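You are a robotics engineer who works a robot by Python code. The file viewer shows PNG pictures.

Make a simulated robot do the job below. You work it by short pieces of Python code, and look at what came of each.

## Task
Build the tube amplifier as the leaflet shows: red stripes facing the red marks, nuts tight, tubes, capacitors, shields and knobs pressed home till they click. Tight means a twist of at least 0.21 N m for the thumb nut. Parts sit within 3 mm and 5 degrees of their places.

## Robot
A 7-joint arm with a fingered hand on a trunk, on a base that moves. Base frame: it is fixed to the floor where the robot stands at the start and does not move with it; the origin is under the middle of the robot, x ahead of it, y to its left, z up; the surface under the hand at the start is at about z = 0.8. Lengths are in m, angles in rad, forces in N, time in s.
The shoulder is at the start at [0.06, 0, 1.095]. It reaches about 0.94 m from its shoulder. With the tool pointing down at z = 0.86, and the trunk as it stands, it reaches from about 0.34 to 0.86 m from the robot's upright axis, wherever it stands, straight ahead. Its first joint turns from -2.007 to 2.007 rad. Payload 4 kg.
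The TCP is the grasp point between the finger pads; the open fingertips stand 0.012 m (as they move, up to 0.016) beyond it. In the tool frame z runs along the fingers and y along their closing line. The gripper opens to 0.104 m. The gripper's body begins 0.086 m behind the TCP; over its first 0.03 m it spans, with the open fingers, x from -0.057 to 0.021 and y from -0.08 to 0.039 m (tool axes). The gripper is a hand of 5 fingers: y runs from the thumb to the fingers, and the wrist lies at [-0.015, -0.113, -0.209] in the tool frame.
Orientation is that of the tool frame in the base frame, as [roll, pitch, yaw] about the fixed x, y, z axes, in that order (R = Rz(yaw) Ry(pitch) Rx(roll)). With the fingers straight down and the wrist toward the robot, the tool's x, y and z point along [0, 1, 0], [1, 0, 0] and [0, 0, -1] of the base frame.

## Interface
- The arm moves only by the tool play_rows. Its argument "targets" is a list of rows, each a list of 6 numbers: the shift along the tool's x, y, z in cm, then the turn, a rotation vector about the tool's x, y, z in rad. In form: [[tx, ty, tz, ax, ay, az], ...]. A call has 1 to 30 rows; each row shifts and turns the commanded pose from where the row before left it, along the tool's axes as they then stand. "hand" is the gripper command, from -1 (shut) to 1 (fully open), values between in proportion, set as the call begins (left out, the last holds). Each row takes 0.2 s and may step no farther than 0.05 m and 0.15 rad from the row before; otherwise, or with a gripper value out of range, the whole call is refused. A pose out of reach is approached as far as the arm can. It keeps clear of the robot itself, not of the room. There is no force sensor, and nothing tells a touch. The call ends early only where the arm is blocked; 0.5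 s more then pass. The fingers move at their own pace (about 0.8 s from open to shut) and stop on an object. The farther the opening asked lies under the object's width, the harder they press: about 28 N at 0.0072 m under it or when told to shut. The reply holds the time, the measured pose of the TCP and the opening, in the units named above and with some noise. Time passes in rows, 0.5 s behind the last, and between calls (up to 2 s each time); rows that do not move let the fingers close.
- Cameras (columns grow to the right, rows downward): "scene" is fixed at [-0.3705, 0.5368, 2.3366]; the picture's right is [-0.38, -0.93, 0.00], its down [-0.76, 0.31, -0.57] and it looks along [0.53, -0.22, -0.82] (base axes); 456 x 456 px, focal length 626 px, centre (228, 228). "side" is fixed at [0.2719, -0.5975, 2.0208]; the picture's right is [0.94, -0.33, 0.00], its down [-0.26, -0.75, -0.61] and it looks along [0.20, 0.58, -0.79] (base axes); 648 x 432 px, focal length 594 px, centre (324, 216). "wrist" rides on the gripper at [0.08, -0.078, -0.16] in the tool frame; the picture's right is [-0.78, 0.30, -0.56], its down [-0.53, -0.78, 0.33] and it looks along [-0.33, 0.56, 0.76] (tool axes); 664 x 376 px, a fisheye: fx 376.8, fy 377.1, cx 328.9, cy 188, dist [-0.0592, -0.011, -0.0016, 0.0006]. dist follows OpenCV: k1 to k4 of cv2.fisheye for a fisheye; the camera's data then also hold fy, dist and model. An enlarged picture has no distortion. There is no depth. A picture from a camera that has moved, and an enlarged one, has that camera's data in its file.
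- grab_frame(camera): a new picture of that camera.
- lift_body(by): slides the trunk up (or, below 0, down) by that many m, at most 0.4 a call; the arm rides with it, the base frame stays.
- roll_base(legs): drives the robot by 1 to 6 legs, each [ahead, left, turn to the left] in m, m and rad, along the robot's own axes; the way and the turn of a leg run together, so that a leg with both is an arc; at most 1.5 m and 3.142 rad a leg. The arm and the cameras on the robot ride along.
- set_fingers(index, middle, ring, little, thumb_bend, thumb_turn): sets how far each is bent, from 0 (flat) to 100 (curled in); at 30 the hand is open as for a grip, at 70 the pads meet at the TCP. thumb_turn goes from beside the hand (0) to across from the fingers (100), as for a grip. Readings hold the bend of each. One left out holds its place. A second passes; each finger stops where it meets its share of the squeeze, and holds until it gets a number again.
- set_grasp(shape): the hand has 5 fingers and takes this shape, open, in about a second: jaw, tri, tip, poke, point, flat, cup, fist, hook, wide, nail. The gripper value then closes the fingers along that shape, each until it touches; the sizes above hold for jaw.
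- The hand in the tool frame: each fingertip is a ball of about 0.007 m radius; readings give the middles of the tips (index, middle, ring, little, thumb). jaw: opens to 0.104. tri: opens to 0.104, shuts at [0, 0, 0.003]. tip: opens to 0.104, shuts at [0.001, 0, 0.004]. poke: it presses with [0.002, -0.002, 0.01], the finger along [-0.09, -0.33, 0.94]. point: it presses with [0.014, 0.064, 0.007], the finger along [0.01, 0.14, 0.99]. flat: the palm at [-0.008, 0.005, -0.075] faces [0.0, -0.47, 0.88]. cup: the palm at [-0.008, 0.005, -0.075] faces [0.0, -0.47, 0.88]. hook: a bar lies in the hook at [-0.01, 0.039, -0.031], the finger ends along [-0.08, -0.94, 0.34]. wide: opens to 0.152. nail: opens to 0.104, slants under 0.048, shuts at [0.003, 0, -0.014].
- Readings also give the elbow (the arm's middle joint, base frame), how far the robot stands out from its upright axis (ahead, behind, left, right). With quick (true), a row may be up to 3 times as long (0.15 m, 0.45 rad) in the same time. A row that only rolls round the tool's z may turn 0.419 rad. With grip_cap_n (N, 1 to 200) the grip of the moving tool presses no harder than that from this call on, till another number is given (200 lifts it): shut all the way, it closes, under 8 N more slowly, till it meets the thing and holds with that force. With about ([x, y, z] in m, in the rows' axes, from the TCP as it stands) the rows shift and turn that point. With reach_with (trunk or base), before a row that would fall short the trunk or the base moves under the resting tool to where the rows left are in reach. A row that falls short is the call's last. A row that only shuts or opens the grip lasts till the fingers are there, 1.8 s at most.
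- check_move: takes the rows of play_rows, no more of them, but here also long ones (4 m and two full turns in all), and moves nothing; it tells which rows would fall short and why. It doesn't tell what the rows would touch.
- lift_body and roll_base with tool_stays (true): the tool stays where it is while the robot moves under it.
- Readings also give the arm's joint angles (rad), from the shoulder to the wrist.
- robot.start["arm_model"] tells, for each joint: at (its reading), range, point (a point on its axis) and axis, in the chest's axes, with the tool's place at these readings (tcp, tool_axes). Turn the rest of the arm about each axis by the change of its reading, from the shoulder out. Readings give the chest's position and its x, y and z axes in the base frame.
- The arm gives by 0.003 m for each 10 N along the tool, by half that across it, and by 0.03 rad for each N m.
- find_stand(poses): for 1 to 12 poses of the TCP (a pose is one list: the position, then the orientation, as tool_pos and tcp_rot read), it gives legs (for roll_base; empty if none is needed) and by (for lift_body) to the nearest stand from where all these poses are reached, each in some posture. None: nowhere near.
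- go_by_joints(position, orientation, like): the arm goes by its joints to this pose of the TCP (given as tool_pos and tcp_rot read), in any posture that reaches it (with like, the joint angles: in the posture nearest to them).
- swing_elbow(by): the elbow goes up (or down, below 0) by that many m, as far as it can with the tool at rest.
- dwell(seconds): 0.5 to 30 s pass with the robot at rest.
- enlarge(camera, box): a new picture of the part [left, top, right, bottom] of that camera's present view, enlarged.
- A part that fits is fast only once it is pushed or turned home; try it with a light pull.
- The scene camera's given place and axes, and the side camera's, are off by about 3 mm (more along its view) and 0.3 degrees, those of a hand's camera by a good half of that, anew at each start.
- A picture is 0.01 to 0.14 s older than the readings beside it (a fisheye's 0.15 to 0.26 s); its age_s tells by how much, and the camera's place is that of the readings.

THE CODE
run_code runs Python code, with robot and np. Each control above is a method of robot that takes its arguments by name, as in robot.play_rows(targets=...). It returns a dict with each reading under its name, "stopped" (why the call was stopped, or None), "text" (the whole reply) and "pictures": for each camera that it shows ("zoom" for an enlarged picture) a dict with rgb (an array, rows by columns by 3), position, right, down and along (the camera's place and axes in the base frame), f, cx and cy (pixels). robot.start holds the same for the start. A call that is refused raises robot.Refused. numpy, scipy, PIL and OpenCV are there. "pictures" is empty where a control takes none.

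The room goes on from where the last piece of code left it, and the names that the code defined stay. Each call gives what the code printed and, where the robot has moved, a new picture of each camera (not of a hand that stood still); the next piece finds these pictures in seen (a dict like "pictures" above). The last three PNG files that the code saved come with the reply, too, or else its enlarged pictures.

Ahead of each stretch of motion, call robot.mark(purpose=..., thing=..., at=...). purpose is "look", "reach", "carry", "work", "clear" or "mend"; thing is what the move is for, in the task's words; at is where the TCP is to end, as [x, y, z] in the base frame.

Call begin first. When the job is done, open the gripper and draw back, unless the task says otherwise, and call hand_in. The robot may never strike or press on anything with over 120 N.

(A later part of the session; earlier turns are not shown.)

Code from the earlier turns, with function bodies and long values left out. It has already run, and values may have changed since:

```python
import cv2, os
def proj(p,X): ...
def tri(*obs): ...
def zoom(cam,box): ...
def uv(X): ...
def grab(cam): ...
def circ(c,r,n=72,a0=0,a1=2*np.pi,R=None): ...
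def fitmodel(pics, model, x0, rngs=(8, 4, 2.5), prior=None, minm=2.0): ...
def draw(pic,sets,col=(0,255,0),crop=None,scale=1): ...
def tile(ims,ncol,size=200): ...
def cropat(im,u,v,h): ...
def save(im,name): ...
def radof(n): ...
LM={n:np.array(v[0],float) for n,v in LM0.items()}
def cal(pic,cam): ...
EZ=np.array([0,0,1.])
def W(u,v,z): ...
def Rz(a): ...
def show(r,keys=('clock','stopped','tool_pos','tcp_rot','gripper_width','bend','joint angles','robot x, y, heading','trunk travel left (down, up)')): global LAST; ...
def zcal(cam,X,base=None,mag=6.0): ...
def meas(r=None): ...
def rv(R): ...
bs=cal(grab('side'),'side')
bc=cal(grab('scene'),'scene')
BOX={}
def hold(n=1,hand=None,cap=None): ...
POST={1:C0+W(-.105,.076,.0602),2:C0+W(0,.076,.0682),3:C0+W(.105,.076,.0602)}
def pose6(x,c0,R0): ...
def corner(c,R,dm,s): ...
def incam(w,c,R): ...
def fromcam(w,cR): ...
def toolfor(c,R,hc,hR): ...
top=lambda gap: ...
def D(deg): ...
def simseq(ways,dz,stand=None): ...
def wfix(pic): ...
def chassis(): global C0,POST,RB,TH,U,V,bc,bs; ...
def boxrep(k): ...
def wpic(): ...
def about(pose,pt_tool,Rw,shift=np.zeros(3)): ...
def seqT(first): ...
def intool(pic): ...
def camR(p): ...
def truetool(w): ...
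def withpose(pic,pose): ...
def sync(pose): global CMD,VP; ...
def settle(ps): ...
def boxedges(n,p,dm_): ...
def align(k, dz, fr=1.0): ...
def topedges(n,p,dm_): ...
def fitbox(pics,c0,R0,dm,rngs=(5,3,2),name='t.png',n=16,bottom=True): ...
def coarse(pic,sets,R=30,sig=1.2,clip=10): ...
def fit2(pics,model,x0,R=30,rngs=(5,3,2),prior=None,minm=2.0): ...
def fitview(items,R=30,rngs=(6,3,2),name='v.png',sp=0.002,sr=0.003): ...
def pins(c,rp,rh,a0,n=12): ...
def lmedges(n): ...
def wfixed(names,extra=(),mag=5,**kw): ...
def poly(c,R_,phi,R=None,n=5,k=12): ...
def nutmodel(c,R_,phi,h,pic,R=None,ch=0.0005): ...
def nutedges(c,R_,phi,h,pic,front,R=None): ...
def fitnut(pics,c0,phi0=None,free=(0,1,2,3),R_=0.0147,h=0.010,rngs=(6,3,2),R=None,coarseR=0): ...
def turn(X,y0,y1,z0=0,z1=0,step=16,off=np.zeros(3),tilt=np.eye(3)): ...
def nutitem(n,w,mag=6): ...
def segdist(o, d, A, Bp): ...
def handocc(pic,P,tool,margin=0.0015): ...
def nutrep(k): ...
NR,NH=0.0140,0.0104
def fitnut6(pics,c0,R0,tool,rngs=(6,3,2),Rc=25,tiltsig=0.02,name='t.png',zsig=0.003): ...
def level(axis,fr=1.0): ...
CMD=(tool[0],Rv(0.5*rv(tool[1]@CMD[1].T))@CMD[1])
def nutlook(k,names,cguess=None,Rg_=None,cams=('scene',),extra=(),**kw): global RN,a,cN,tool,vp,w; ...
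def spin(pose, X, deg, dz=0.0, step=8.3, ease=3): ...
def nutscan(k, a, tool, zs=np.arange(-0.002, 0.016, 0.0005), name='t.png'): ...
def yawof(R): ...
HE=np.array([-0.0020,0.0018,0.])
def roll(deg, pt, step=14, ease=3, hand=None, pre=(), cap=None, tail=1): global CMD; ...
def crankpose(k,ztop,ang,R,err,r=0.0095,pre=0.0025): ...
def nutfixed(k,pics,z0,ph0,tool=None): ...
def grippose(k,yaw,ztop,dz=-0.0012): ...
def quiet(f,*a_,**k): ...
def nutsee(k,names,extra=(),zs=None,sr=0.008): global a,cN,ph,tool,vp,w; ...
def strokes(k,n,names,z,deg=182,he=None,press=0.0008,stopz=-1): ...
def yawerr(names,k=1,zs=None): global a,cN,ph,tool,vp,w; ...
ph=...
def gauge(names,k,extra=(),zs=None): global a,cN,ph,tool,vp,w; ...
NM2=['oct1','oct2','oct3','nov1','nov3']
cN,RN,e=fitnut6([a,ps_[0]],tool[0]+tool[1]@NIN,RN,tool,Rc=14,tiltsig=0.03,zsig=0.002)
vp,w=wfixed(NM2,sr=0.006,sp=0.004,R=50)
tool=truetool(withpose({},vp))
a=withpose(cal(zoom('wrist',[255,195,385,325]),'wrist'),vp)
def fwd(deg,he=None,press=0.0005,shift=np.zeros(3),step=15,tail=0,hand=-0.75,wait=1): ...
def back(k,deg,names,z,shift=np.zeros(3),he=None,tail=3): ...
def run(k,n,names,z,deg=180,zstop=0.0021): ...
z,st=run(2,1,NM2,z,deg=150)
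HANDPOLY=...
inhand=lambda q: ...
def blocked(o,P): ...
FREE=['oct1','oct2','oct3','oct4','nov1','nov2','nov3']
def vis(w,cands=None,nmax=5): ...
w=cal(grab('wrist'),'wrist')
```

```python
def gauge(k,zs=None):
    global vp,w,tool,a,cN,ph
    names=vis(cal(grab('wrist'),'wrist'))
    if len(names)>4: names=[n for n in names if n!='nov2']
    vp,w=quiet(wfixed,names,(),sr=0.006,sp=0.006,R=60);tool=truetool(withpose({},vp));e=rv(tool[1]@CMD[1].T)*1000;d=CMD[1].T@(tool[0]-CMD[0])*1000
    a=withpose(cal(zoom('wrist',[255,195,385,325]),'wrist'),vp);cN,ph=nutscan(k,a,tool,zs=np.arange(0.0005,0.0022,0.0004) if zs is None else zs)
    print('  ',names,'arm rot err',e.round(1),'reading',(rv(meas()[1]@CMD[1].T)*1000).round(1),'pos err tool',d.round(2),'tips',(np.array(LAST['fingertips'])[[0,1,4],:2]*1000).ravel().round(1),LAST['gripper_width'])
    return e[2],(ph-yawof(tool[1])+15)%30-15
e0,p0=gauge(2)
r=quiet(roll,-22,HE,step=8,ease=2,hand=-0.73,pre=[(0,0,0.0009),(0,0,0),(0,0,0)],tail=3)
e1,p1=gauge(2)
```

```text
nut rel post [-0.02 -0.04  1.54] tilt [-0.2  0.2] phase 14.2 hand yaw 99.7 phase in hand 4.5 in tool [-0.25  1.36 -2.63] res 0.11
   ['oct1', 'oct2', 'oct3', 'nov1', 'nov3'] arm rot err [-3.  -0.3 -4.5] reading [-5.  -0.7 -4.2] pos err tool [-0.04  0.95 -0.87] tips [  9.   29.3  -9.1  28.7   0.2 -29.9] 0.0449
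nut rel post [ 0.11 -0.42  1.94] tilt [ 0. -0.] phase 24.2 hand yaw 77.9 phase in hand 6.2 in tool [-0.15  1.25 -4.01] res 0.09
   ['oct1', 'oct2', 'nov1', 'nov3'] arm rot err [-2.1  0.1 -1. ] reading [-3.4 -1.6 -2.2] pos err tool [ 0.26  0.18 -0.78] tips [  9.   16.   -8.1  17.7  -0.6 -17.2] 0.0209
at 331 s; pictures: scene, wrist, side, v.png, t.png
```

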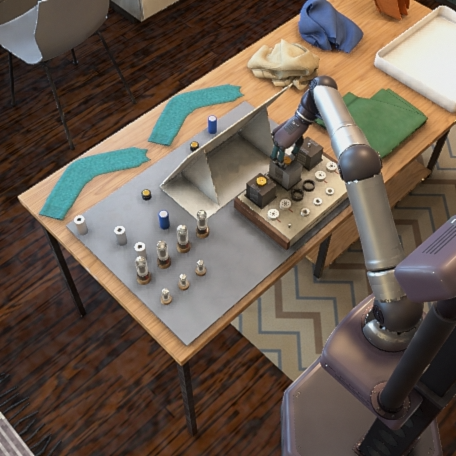

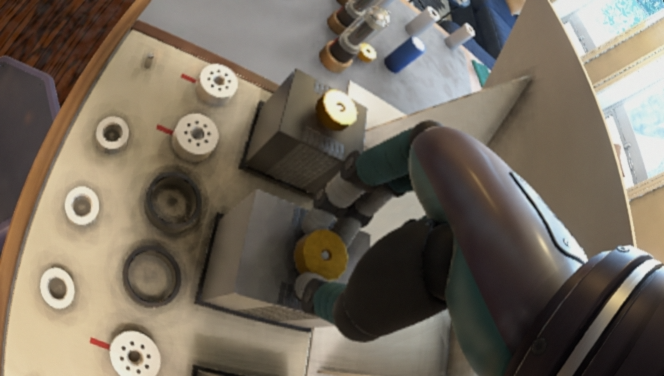

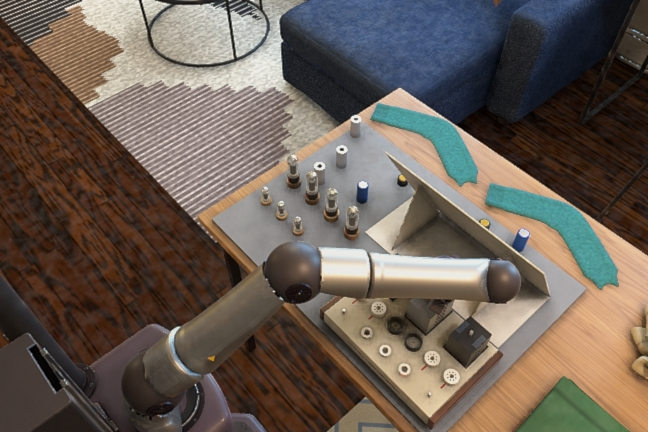

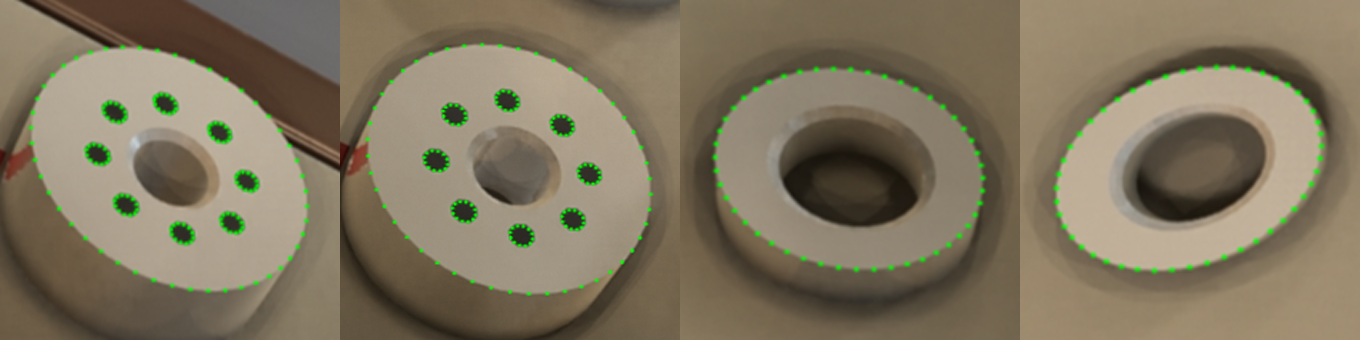

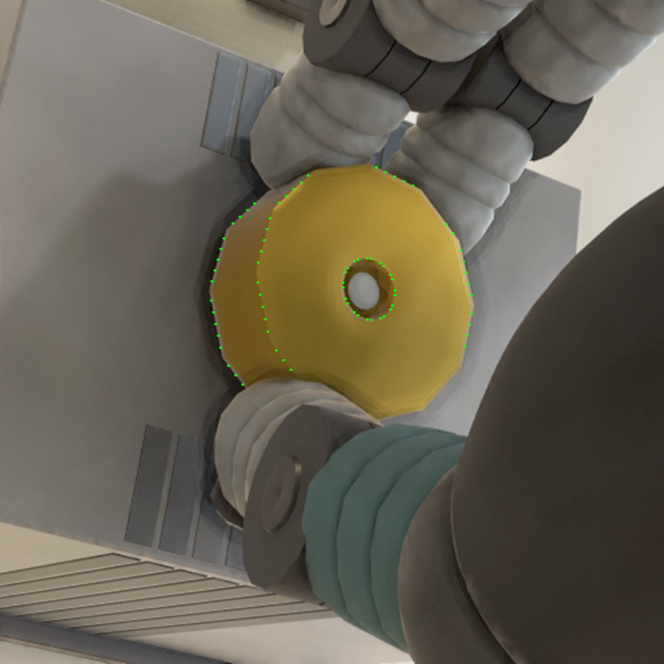

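```python
pb=p1
for i in range(3):
    r=quiet(roll,-17,HE,step=8,ease=2,tail=2);e1,p1=gauge(2);lag=(p1-pb+15)%30-15;print('lag',round(lag,1),'yaw',round(yawof(CMD[1]),1))
    if abs(lag)>3: break
```

```text
nut rel post [-0.02 -0.38  1.77] tilt [ 0.  -0.1] phase 6.3 hand yaw 61.3 phase in hand 5.0 in tool [ 0.22  1.33 -3.73] res 0.14
   ['oct1', 'oct2', 'nov1', 'nov2'] arm rot err [-2.1 -1.8  6. ] reading [-1.8 -1.8  1.3] pos err tool [-0.29 -0.36 -0.9 ] tips [  9.   16.   -8.1  17.7   0.4 -17.4] 0.0209
lag -1.3 yaw 61.0
nut rel post [-0.07 -0.03  1.3 ] tilt [ 0. -0.] phase 21.5 hand yaw 44.1 phase in hand 7.4 in tool [-0.6   1.49 -3.42] res 0.16
   ['oct1', 'oct2', 'nov1', 'nov2'] arm rot err [-2.1 -0.8  1.9] reading [-2.8  0.1  2. ] pos err tool [ 0.   -0.76 -0.73] tips [  9.   15.   -8.4  16.9   0.4 -17.4] 0.0201
lag 1.2 yaw 44.0
nut rel post [-0.05 -0.17  1.41] tilt [ 0.  -0.4] phase 0.9 hand yaw 27.2 phase in hand 3.7 in tool [-0.57  1.12 -3.64] res 0.2
   ['oct1', 'oct2', 'nov1'] arm rot err [-1.9  1.8  3.9] reading [-2.6  0.9 -0.3] pos err tool [-0.37 -0.91 -0.62] tips [  9.3  14.9 -10.3  16.8   0.4 -17.4] 0.0199
lag -2.5 yaw 27.0
at 335 s; pictures: scene, wrist, side, v.png, t.png
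```

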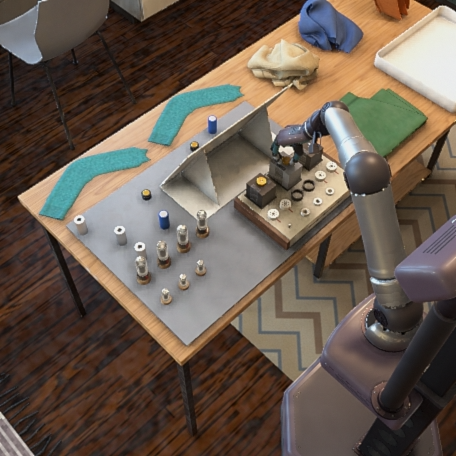

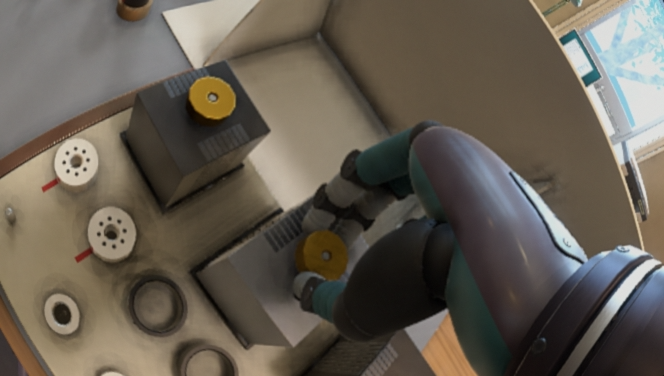

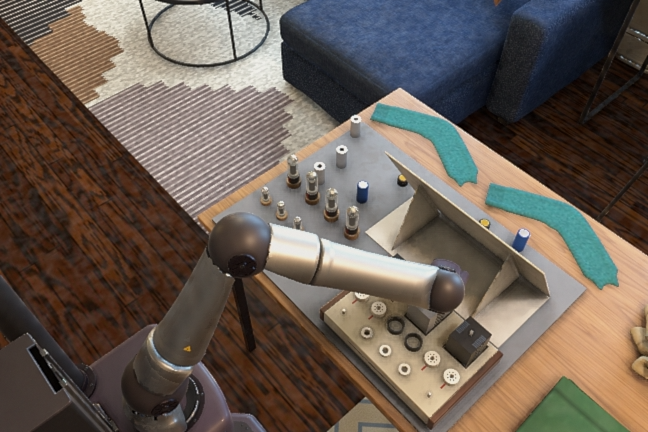

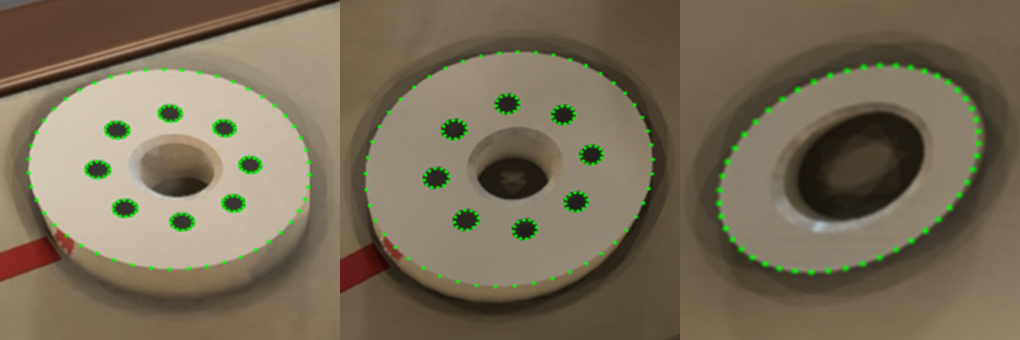

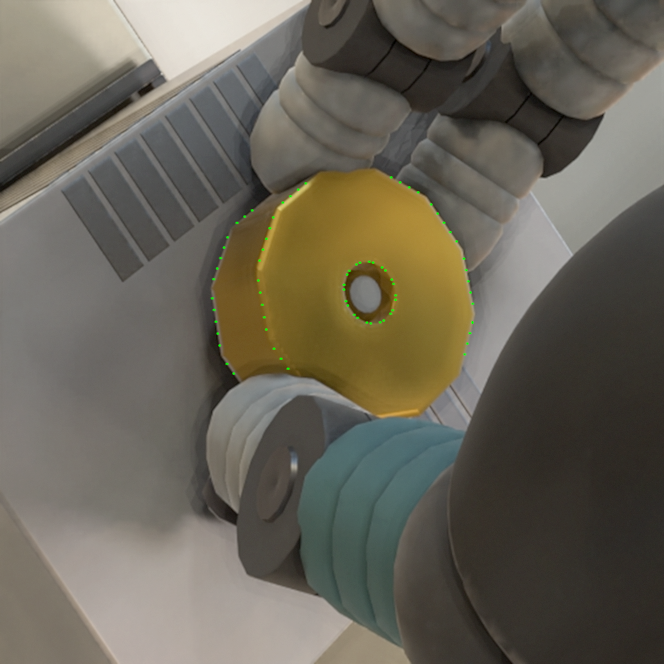

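```python
def inhandphase(ph0,c0=None):
    # nut phase relative to the hand, from the wrist picture alone
    a=intool(cal(zoom('wrist',[255,195,385,325]),'wrist'));c0=np.array([-0.0004,0.0012,-0.0036]) if c0 is None else c0
    RT=np.array([[0,1,0],[1,0,0],[0,0,-1.]]).T  # world-like axes (fingers along x, z up) in the tool frame
    tl=(np.zeros(3),np.eye(3));best=None
    for d in(-8,-4,0,4,8,12):
        P,T,D_=poly(np.zeros(3),NR,np.radians(ph0+d),n=6);P,T,D_=P@RT.T,T@RT.T,D_@RT.T;fr=((a['position']-c0-P)*D_).sum(1)>0
        S=[(P+[0,0,.0005],T,D_,0),(P[fr]+[0,0,NH],T[fr],D_[fr],0)]
        S=[tuple(x[~handocc(a,s[0]+c0,tl,0.0005)] for x in s[:3])+(0,) for s in S]
        h=circ(np.zeros(3),.00338,24);S.append((h[0]+[0,0,.0004],h[1],h[2],0))
        mod=lambda x,p:[(P_@Rz(-x[3]).T+c0+x[:3],T_@Rz(-x[3]).T,E_@Rz(-x[3]).T,0) for P_,T_,E_,_ in S]
        x,e=fitmodel([a],mod,np.zeros(4),(12,6,3,2),prior=lambda y:y[2:3]/0.0002)
        if best is None or e<best[0]: best=(e,ph0+d+np.degrees(x[3]),c0+x[:3],[m[0] for m in mod(x,a)])
    save((255*(draw(a,best[3])/255.)**0.7).astype(np.uint8),'t.png')
    er=rv(meas()[1]@CMD[1].T)[2]*1000
    print('yaw %.1f in-hand phase %.1f res %.2f'%(yawof(CMD[1]),best[1],best[0]),'in tool',(best[2]*1000).round(1),'yaw give %.1f'%er,'pos',(CMD[1].T@(meas()[0]-CMD[0])*1000).round(1),'tips',(np.array(LAST['fingertips'])[[0,1,4],:2]*1000).ravel().round(1),LAST['gripper_width'])
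    return best[1],er
pb,eb=inhandphase(5);p1=pb
for i in range(4):
    r=quiet(roll,-16,HE,step=8,ease=2,tail=2);p1,e1=inhandphase(p1)
    if abs(p1-pb)>3.5 or e1>5: break
```

```text
yaw 27.0 in-hand phase 3.7 res 0.18 in tool [-0.4  0.9 -4.1] yaw give -0.3 pos [ 0.9 -1.1 -1.4] tips [  9.3  14.9 -10.3  16.8   0.4 -17.4] 0.0199
yaw 11.0 in-hand phase 12.0 res 0.27 in tool [-1.1  1.  -3.6] yaw give 4.0 pos [-0.5 -2.4 -1.5] tips [  8.8  15.   -8.1  17.   -2.5 -17.8] 0.0201
at 336 s; pictures: scene, wrist, side, t.png
```

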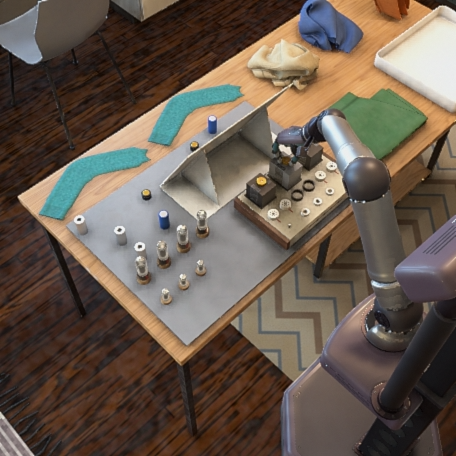

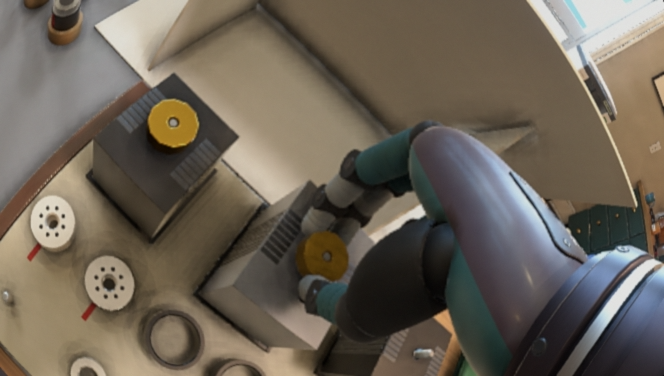

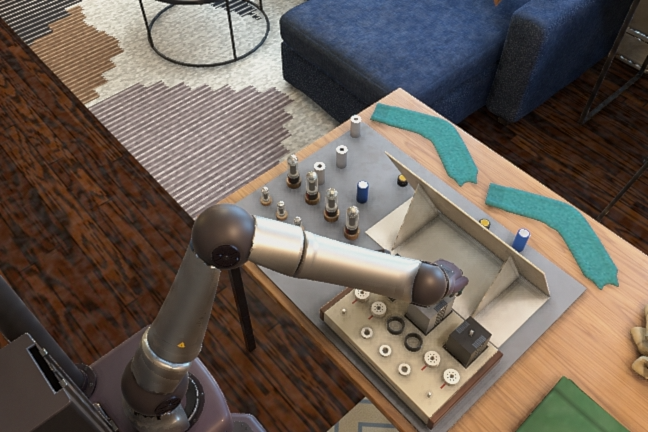

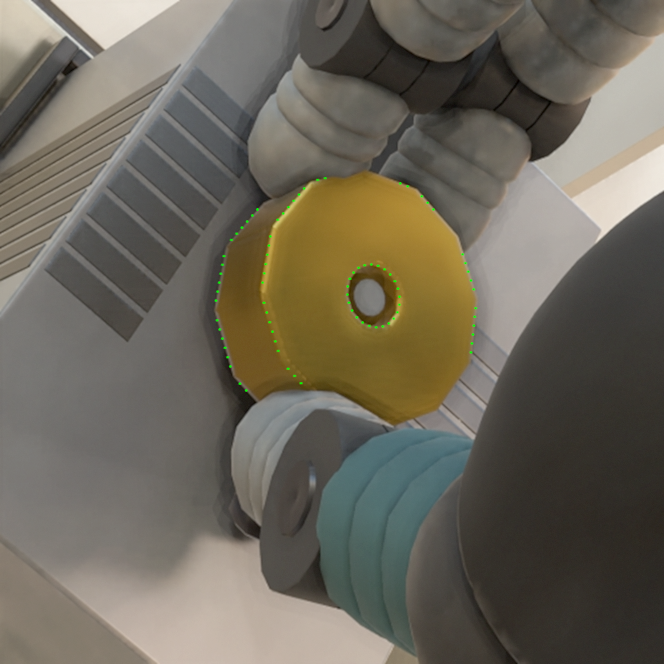

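```python
r=quiet(roll,-7,HE,step=4,ease=1,pre=[(-0.002,0.0005,0),(-0.002,0.0005,0)],tail=3);p1,e1=inhandphase(p1)
vp,w=quiet(wfixed,['oct1','oct2'],['T1s'],sr=0.006,sp=0.006,R=60);tool=truetool(withpose({},vp));print((rv(tool[1]@CMD[1].T)*1000).round(1),'nut phase',(p1+yawof(tool[1]))%30)
```

```text
yaw 4.0 in-hand phase 6.9 res 0.17 in tool [ 0.7  0.5 -3.6] yaw give 7.1 pos [ 2.8 -2.8 -1. ] tips [  8.8  15.   -7.2  15.4   0.8 -17.7] 0.0202
[-6.   4.4  6.2] nut phase 11.227885168894513
at 338 s; pictures: scene, wrist, side, t.png, v.png
```

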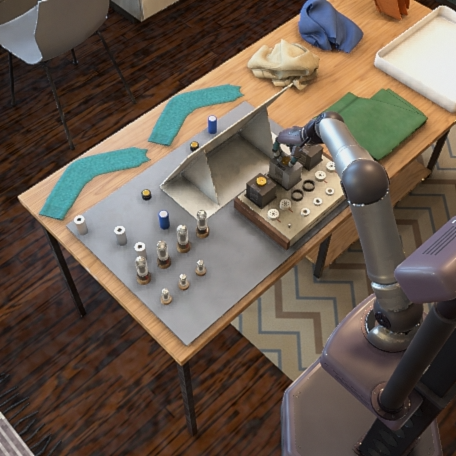

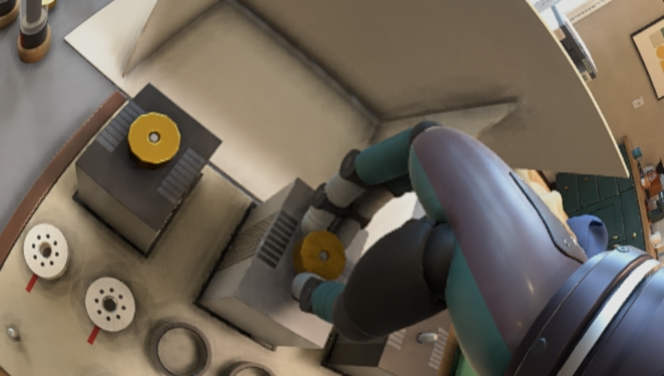

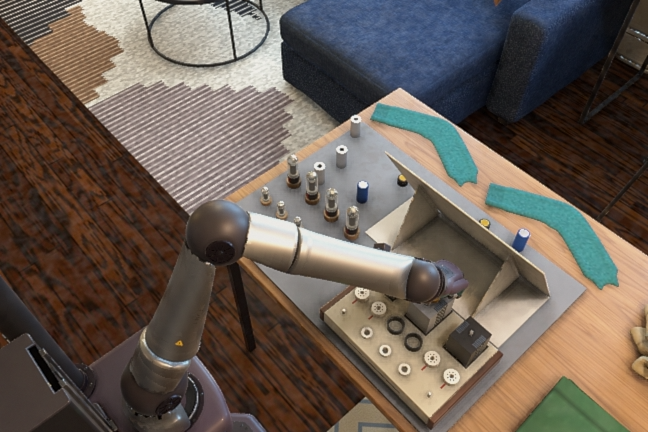

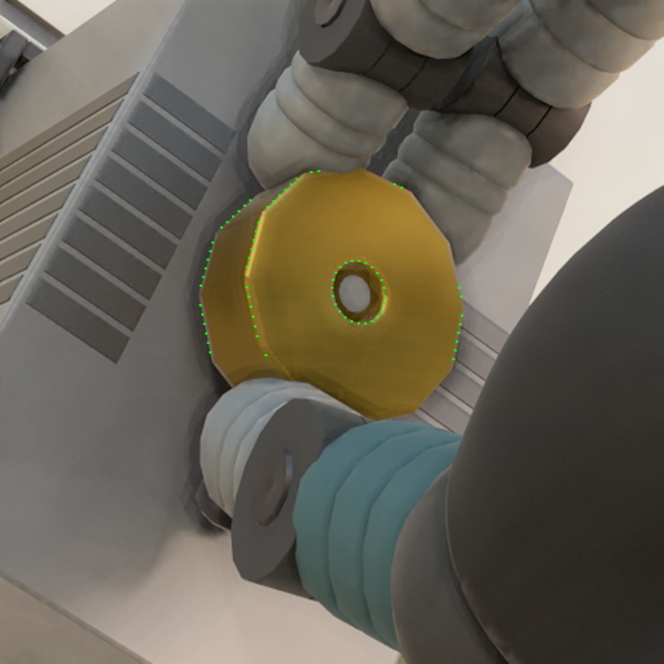

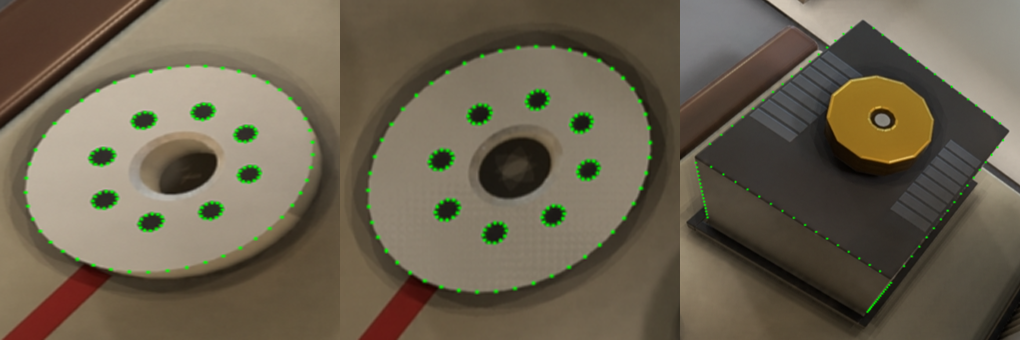

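```python
for i in range(3):
    last=p1+yawof(CMD[1])
    r=quiet(roll,-7,HE,step=4,ease=1,tail=3);p1,e1=inhandphase(p1+3);print('  nut turned',round(last-p1-yawof(CMD[1]),1))
    if e1>11.5 or p1>15 or LAST['fingertips'][4][0]<-0.003: break
```

```text
yaw -3.0 in-hand phase 8.7 res 0.22 in tool [ 0.4  0.4 -3.6] yaw give 7.3 pos [ 2.7 -3.2 -1. ] tips [  8.8  15.   -7.4  16.8   0.8 -17.7] 0.0201
  nut turned 5.2
yaw -10.0 in-hand phase 11.5 res 0.19 in tool [-0.   0.4 -3.6] yaw give 10.5 pos [ 1.7 -3.3 -0.8] tips [  8.8  15.   -7.4  16.8  -2.2 -17.8] 0.02
  nut turned 4.2
yaw -17.0 in-hand phase 18.1 res 0.34 in tool [-2.3  0.1 -3.6] yaw give 5.7 pos [ 2.6 -2.4 -0.8] tips [  8.1  14.   -9.3  16.8   3.1 -17.8] 0.0201
  nut turned 0.3
at 342 s; pictures: scene, wrist, side, t.png
```

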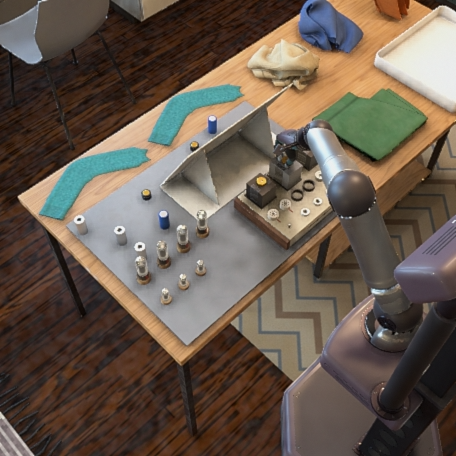

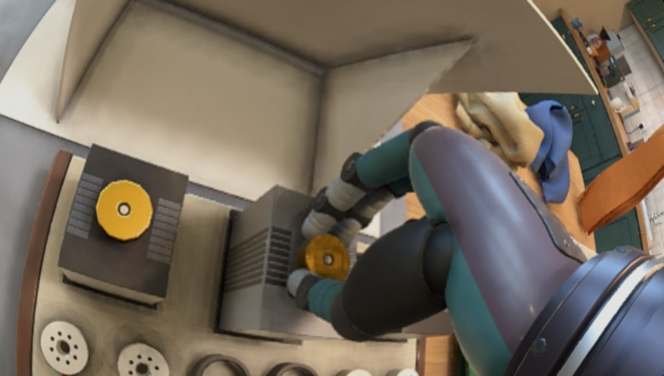

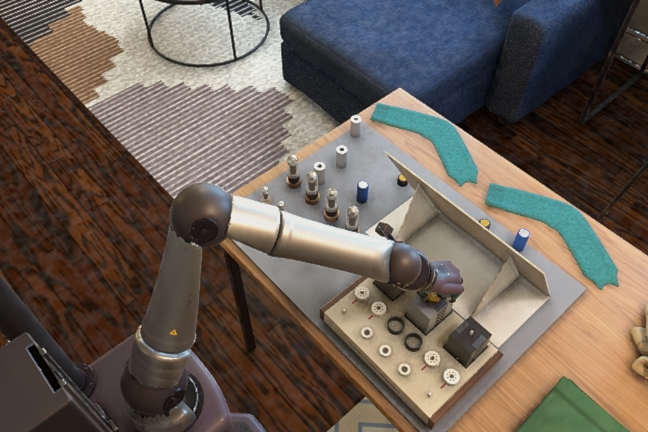

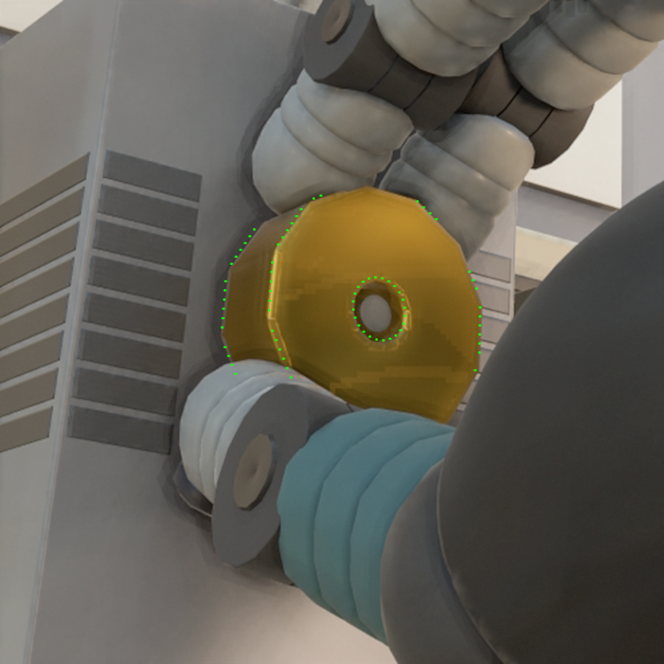

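```python
robot.mark(purpose='clear',thing='thumb nut',at=[float(x) for x in CMD[0]])
r=hold(3,hand=-0.1)
vp,w=quiet(wfixed,['oct1'],['T1s'],sr=0.006,sp=0.006,R=60);tool=truetool(withpose({},vp));print((rv(tool[1]@CMD[1].T)*1000).round(1),(CMD[1].T@(meas()[0]-CMD[0])*1000).round(1))
a=withpose(cal(zoom('wrist',[255,195,385,325]),'wrist'),vp);cN,ph=nutscan(2,a,tool,zs=np.arange(0.0005,0.0022,0.0004))
```

```text
clock: 344.2 | stopped: None | gripper_width: 0.0473 | bend: [52.0, 52.0, 95.0, 96.0, 52.0, 100.0] | joint angles: [-0.141, 0.56, -0.737, 1.628, 0.869, 0.562, -0.721]
  uvz [0.3417 0.6099 0.9401] err mm [-2.6 -1.4  1.8] mrad [ 0.1 -0.6 -4.3] rows 3
[-2.   5.9 -3. ] [-1.1 -2.7 -1.8]
nut rel post [-0.83  0.38  1.72] tilt [-0. -0.] phase 2.1 hand yaw -17.2 phase in hand -10.7 in tool [ 1.76 -2.42 -4.29] res 0.26
at 344 s; pictures: scene, wrist, side, v.png, t.png
```

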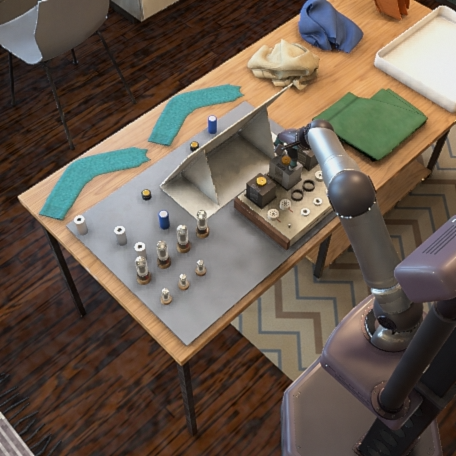

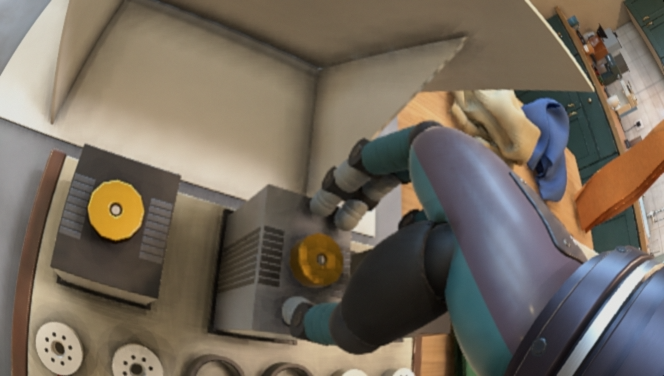

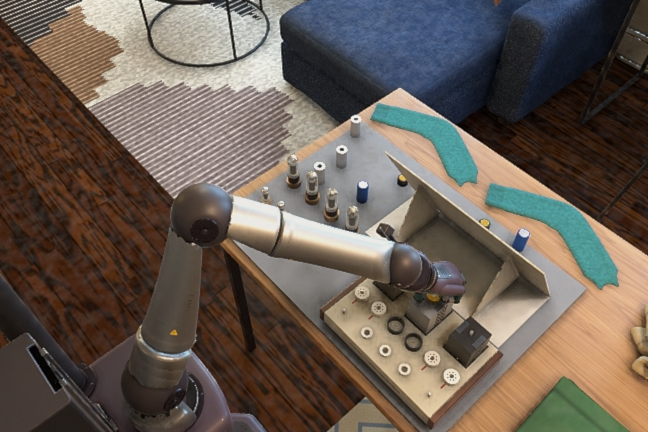

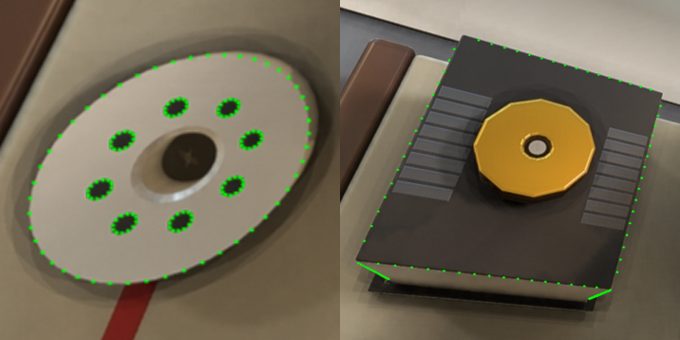

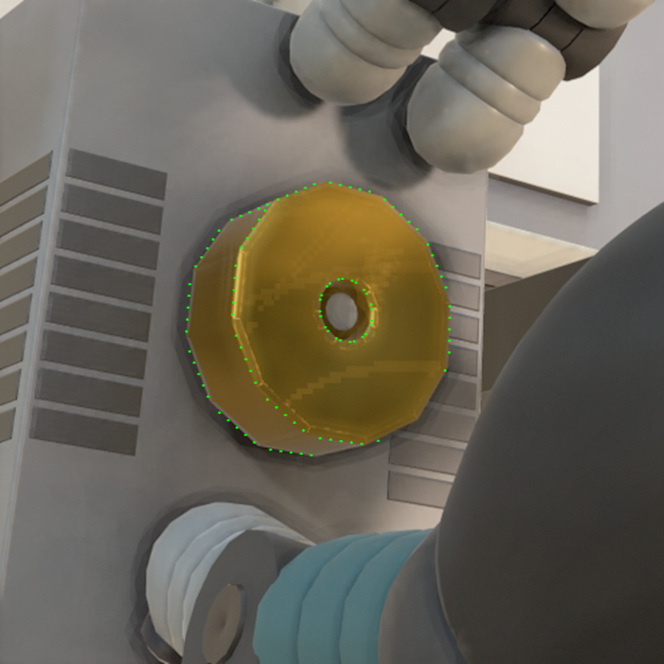

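```python
ZS=[zcal('side',W(u,0.65,0.865),bs,5) for u in(-0.15,-0.03)];ZC=[zcal('scene',W(u,0.65,0.865),bc,4) for u in(-0.15,-0.03)]
save(np.vstack([cv2.resize(p['rgb'],None,fx=2,fy=2,interpolation=cv2.INTER_CUBIC) for p in ZS]),'a.png')
save(np.hstack([cv2.resize(p['rgb'],None,fx=2,fy=2,interpolation=cv2.INTER_CUBIC) for p in ZC]),'b.png')
hp=CMD[0]+CMD[1]@[-0.015,0,-0.05];HS=zcal('side',hp,bs,5);HC=zcal('scene',hp,bc,6);HT=(tool[0].copy(),tool[1].copy())
save(np.hstack([cv2.resize(HS['rgb'],None,fx=2,fy=2,interpolation=cv2.INTER_CUBIC),cv2.resize(HC['rgb'],(864,864),interpolation=cv2.INTER_CUBIC)]),'c.png');print([p['rgb'].shape for p in ZS+ZC])
```

```text
[(432, 648, 3), (432, 648, 3), (456, 456, 3), (456, 456, 3)]
at 344 s; pictures: a.png, b.png
```

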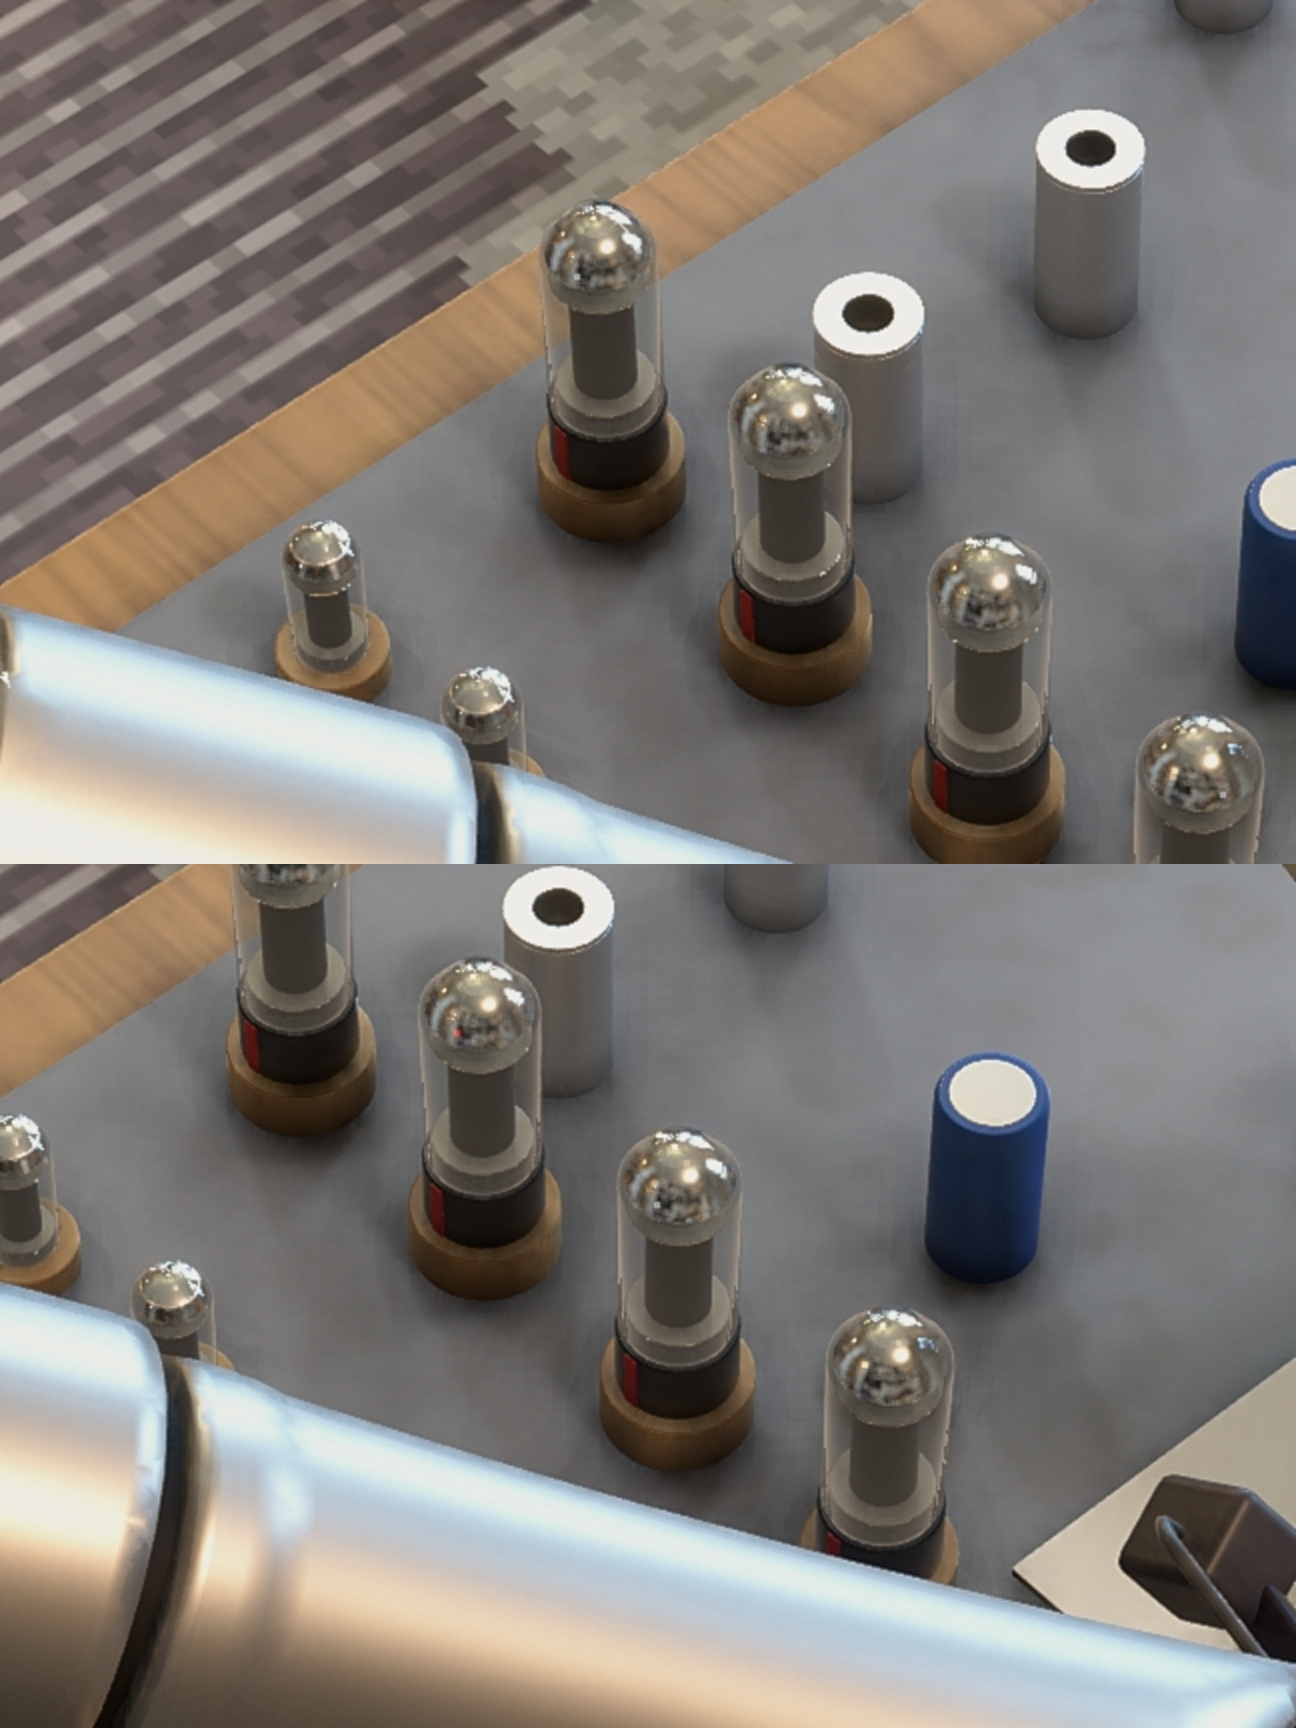

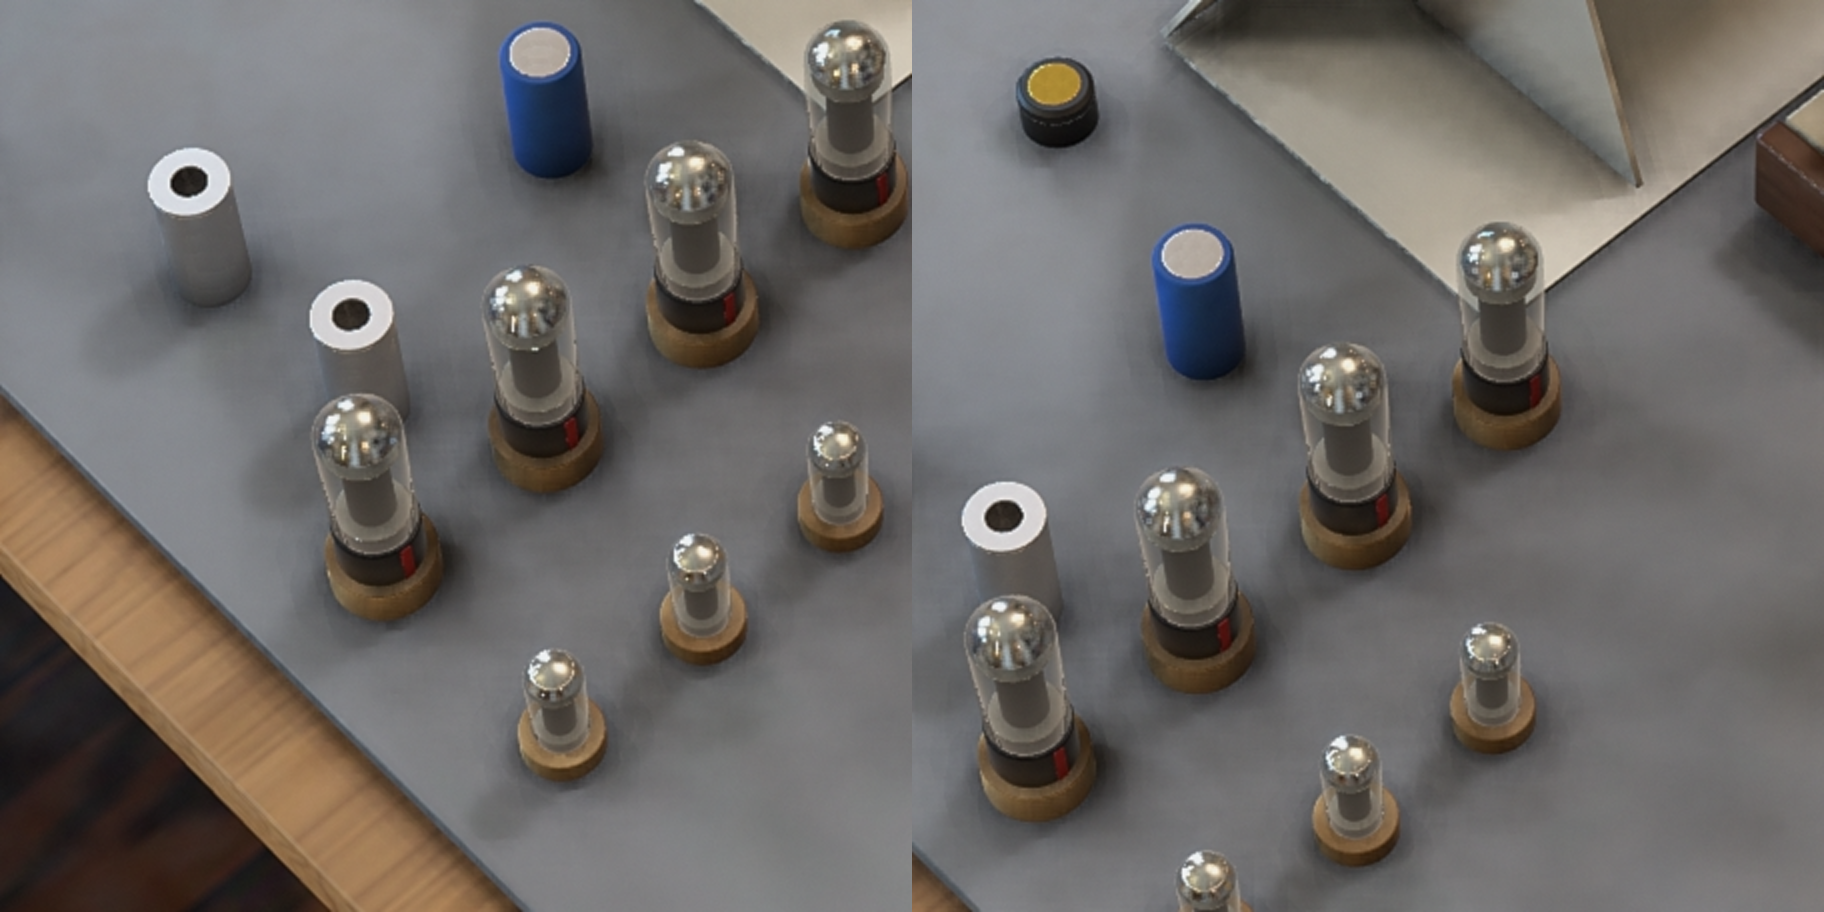

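```python
def cylsil(c,r,z0,z1,o,n=10,R=np.eye(3)):
    # the two outline lines of an upright cylinder on c, from z0 to z1 (relative)
    d=R.T@(o-c);L=np.hypot(d[0],d[1]);a0=np.arctan2(d[1],d[0]);da=np.arccos(min(1,r/L));out=[]
    for s in(-1,1):
        e=np.array([np.cos(a0+s*da),np.sin(a0+s*da),0]);P=r*e+np.linspace(z0,z1,n)[:,None]*EZ
        out.append((P@R.T+c,np.tile(R[:,2],(n,1)),np.tile(R@e,(n,1)),0))
    return out
def domesil(c,r,o,n=15,span=1.25,up=EZ):
    d=o-c;L=np.linalg.norm(d);d=d/L;e1=up-d*(d@up);e1/=np.linalg.norm(e1);e2=np.cross(d,e1);a=np.linspace(-span,span,n)[:,None]
    N=np.cos(a)*e1+np.sin(a)*e2;return [(c+d*r*r/L+r*np.sqrt(1-(r/L)**2)*N,-np.sin(a)*e1+np.cos(a)*e2,N,0)]
def arc(c,r,o,front=True,span=1.3,n=15,R=np.eye(3),pol=0):
    d=R.T@(o-c);a0=np.arctan2(d[1],d[0])+(0 if front else np.pi);return [(*circ(c,r,n,a0-span,a0+span*(1+2/(n-1)),R),pol)]
X,_=tri((ZS[0],599/2,257/2),(ZC[0],357/2,437/2));print(uv(X),_,57/2/ZS[0]['f']*np.linalg.norm(X-ZS[0]['position']))
X4,_=tri((ZS[1],890/2,(1371-864)/2),(ZC[1],(1499-912)/2,264/2));print(uv(X4),_)
Xs,_=tri((ZS[0],321/2,558/2),(ZC[0],553/2,678/2));print(uv(Xs),_,39/2/ZS[0]['f']*np.linalg.norm(Xs-ZS[0]['position']))
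def tubemod(x,p):
    o=p['position'];c=np.array([x[0],x[1],0]);r,zd,rb,zb,rh,zh=x[2:8]
    return domesil(c+[0,0,zd],r,o)+cylsil(c,r,zb+.012,zd,o)+cylsil(c,rb,zh+.004,zb-.002,o,5)+cylsil(c,rh,.811,zh-.002,o,4)+arc(c+[0,0,.8103],rh,o)+arc(c+[0,0,zh],rb,o,span=1.0)+arc(c+[0,0,zb],rb,o,span=1.0)
BT={};ims=[]
for i in range(4):
    c=X+(X4-X)*i/3;ps=[ZS[0 if i<2 else 1],ZC[0 if i<2 else 1]]
    md=(lambda x,p:tubemod(x,p)[:3] if (i==3 and p is ps[0]) else tubemod(x,p))
    x,e=fitmodel(ps,md,[c[0],c[1],.0143,X[2],.015,.842,.019,.824],(4,2.5,1.5))
    BT[i+1]=x;print(i+1,uv([x[0],x[1],0])[:2],(x[2:]*1000).round(1),round(e,2))
    ims+=[cropat(draw(p,[m[0] for m in md(x,p)],scale=3),*(3*proj(p,[x[0],x[1],.86])),int(3*.055*p['f']/np.linalg.norm(c-p['position']))) for p in ps]
save(tile(ims,4,450),'a.png')
```

```text
[-0.1803  0.6606  0.8991] [0.1, 0.1] 0.014745280971643846
[0.0451 0.6608 0.8976] [0.4, 0.4]
[-0.18    0.5653  0.8549] [0.2, 0.2] 0.01006487994083188
1 [-0.1798  0.6601] [ 14.3 898.1  15.7 847.2  20.2 825.9] 0.23
2 [-0.1049  0.6603] [ 14.9 896.   15.4 846.6  20.3 825.3] 0.23
3 [-0.03    0.6603] [ 15.2 895.8  15.7 847.3  20.2 825.9] 0.2
4 [0.0453 0.6606] [ 15.  896.6  15.6 846.6  20.2 825.1] 0.19
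at 344 s; pictures: a.png
```

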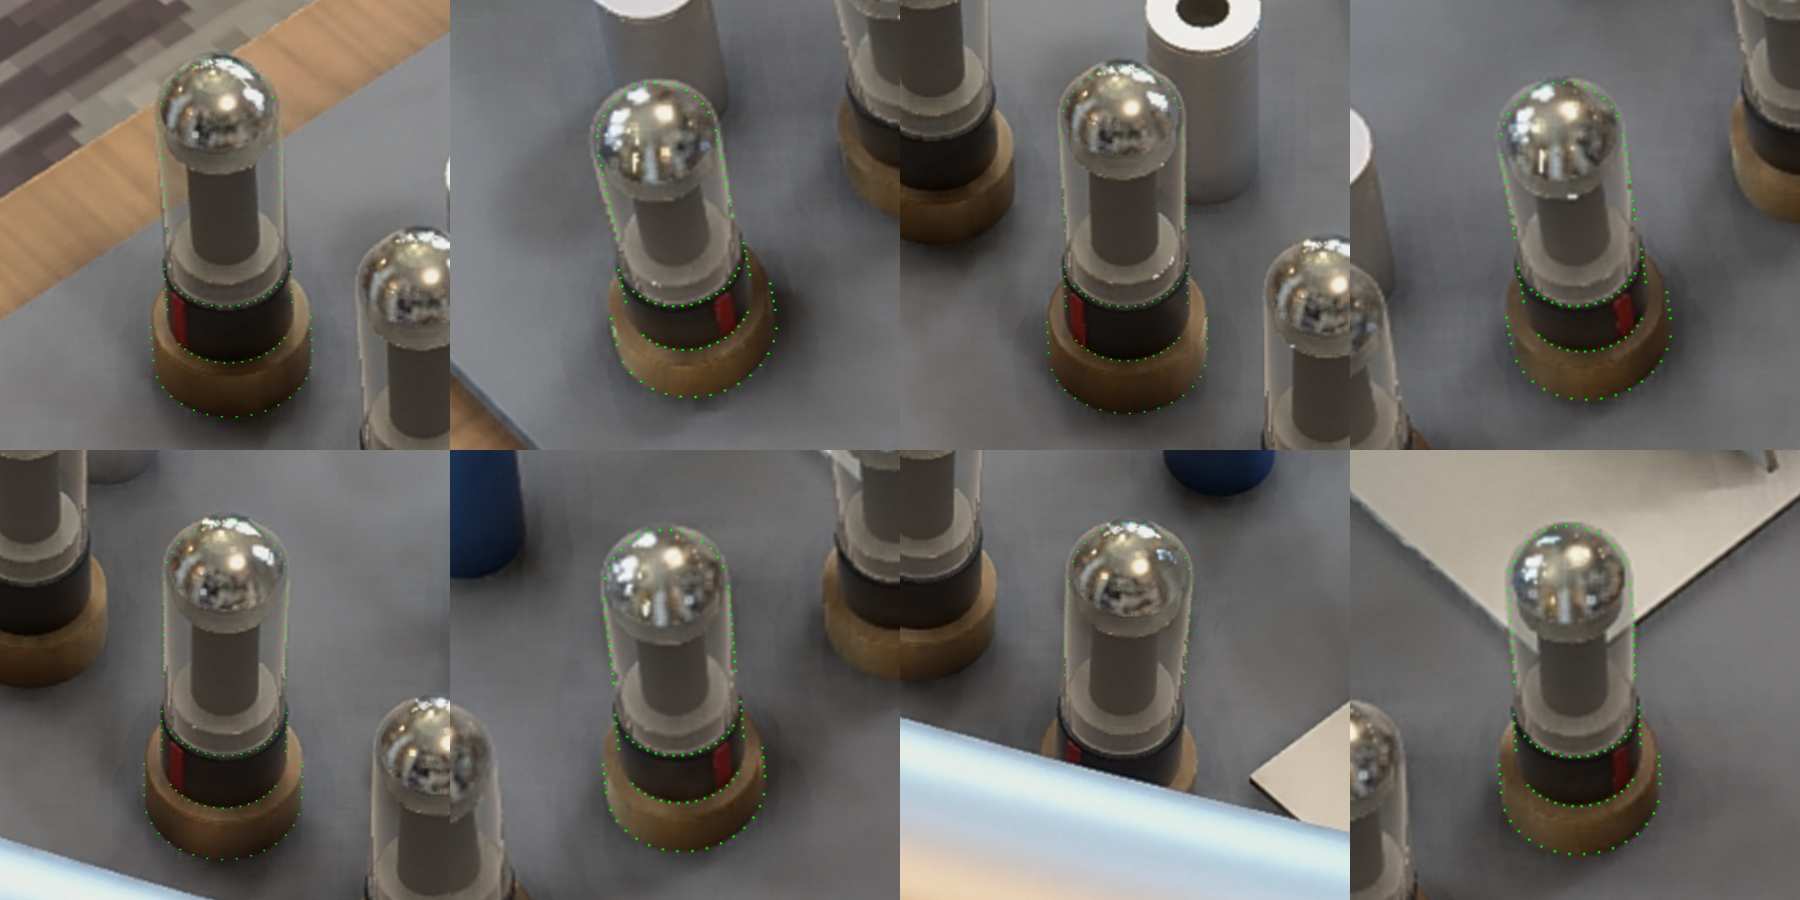

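View c.png

```text
The path c.png is not an absolute path, it should start with `/`. Maybe you meant /c.png?
```

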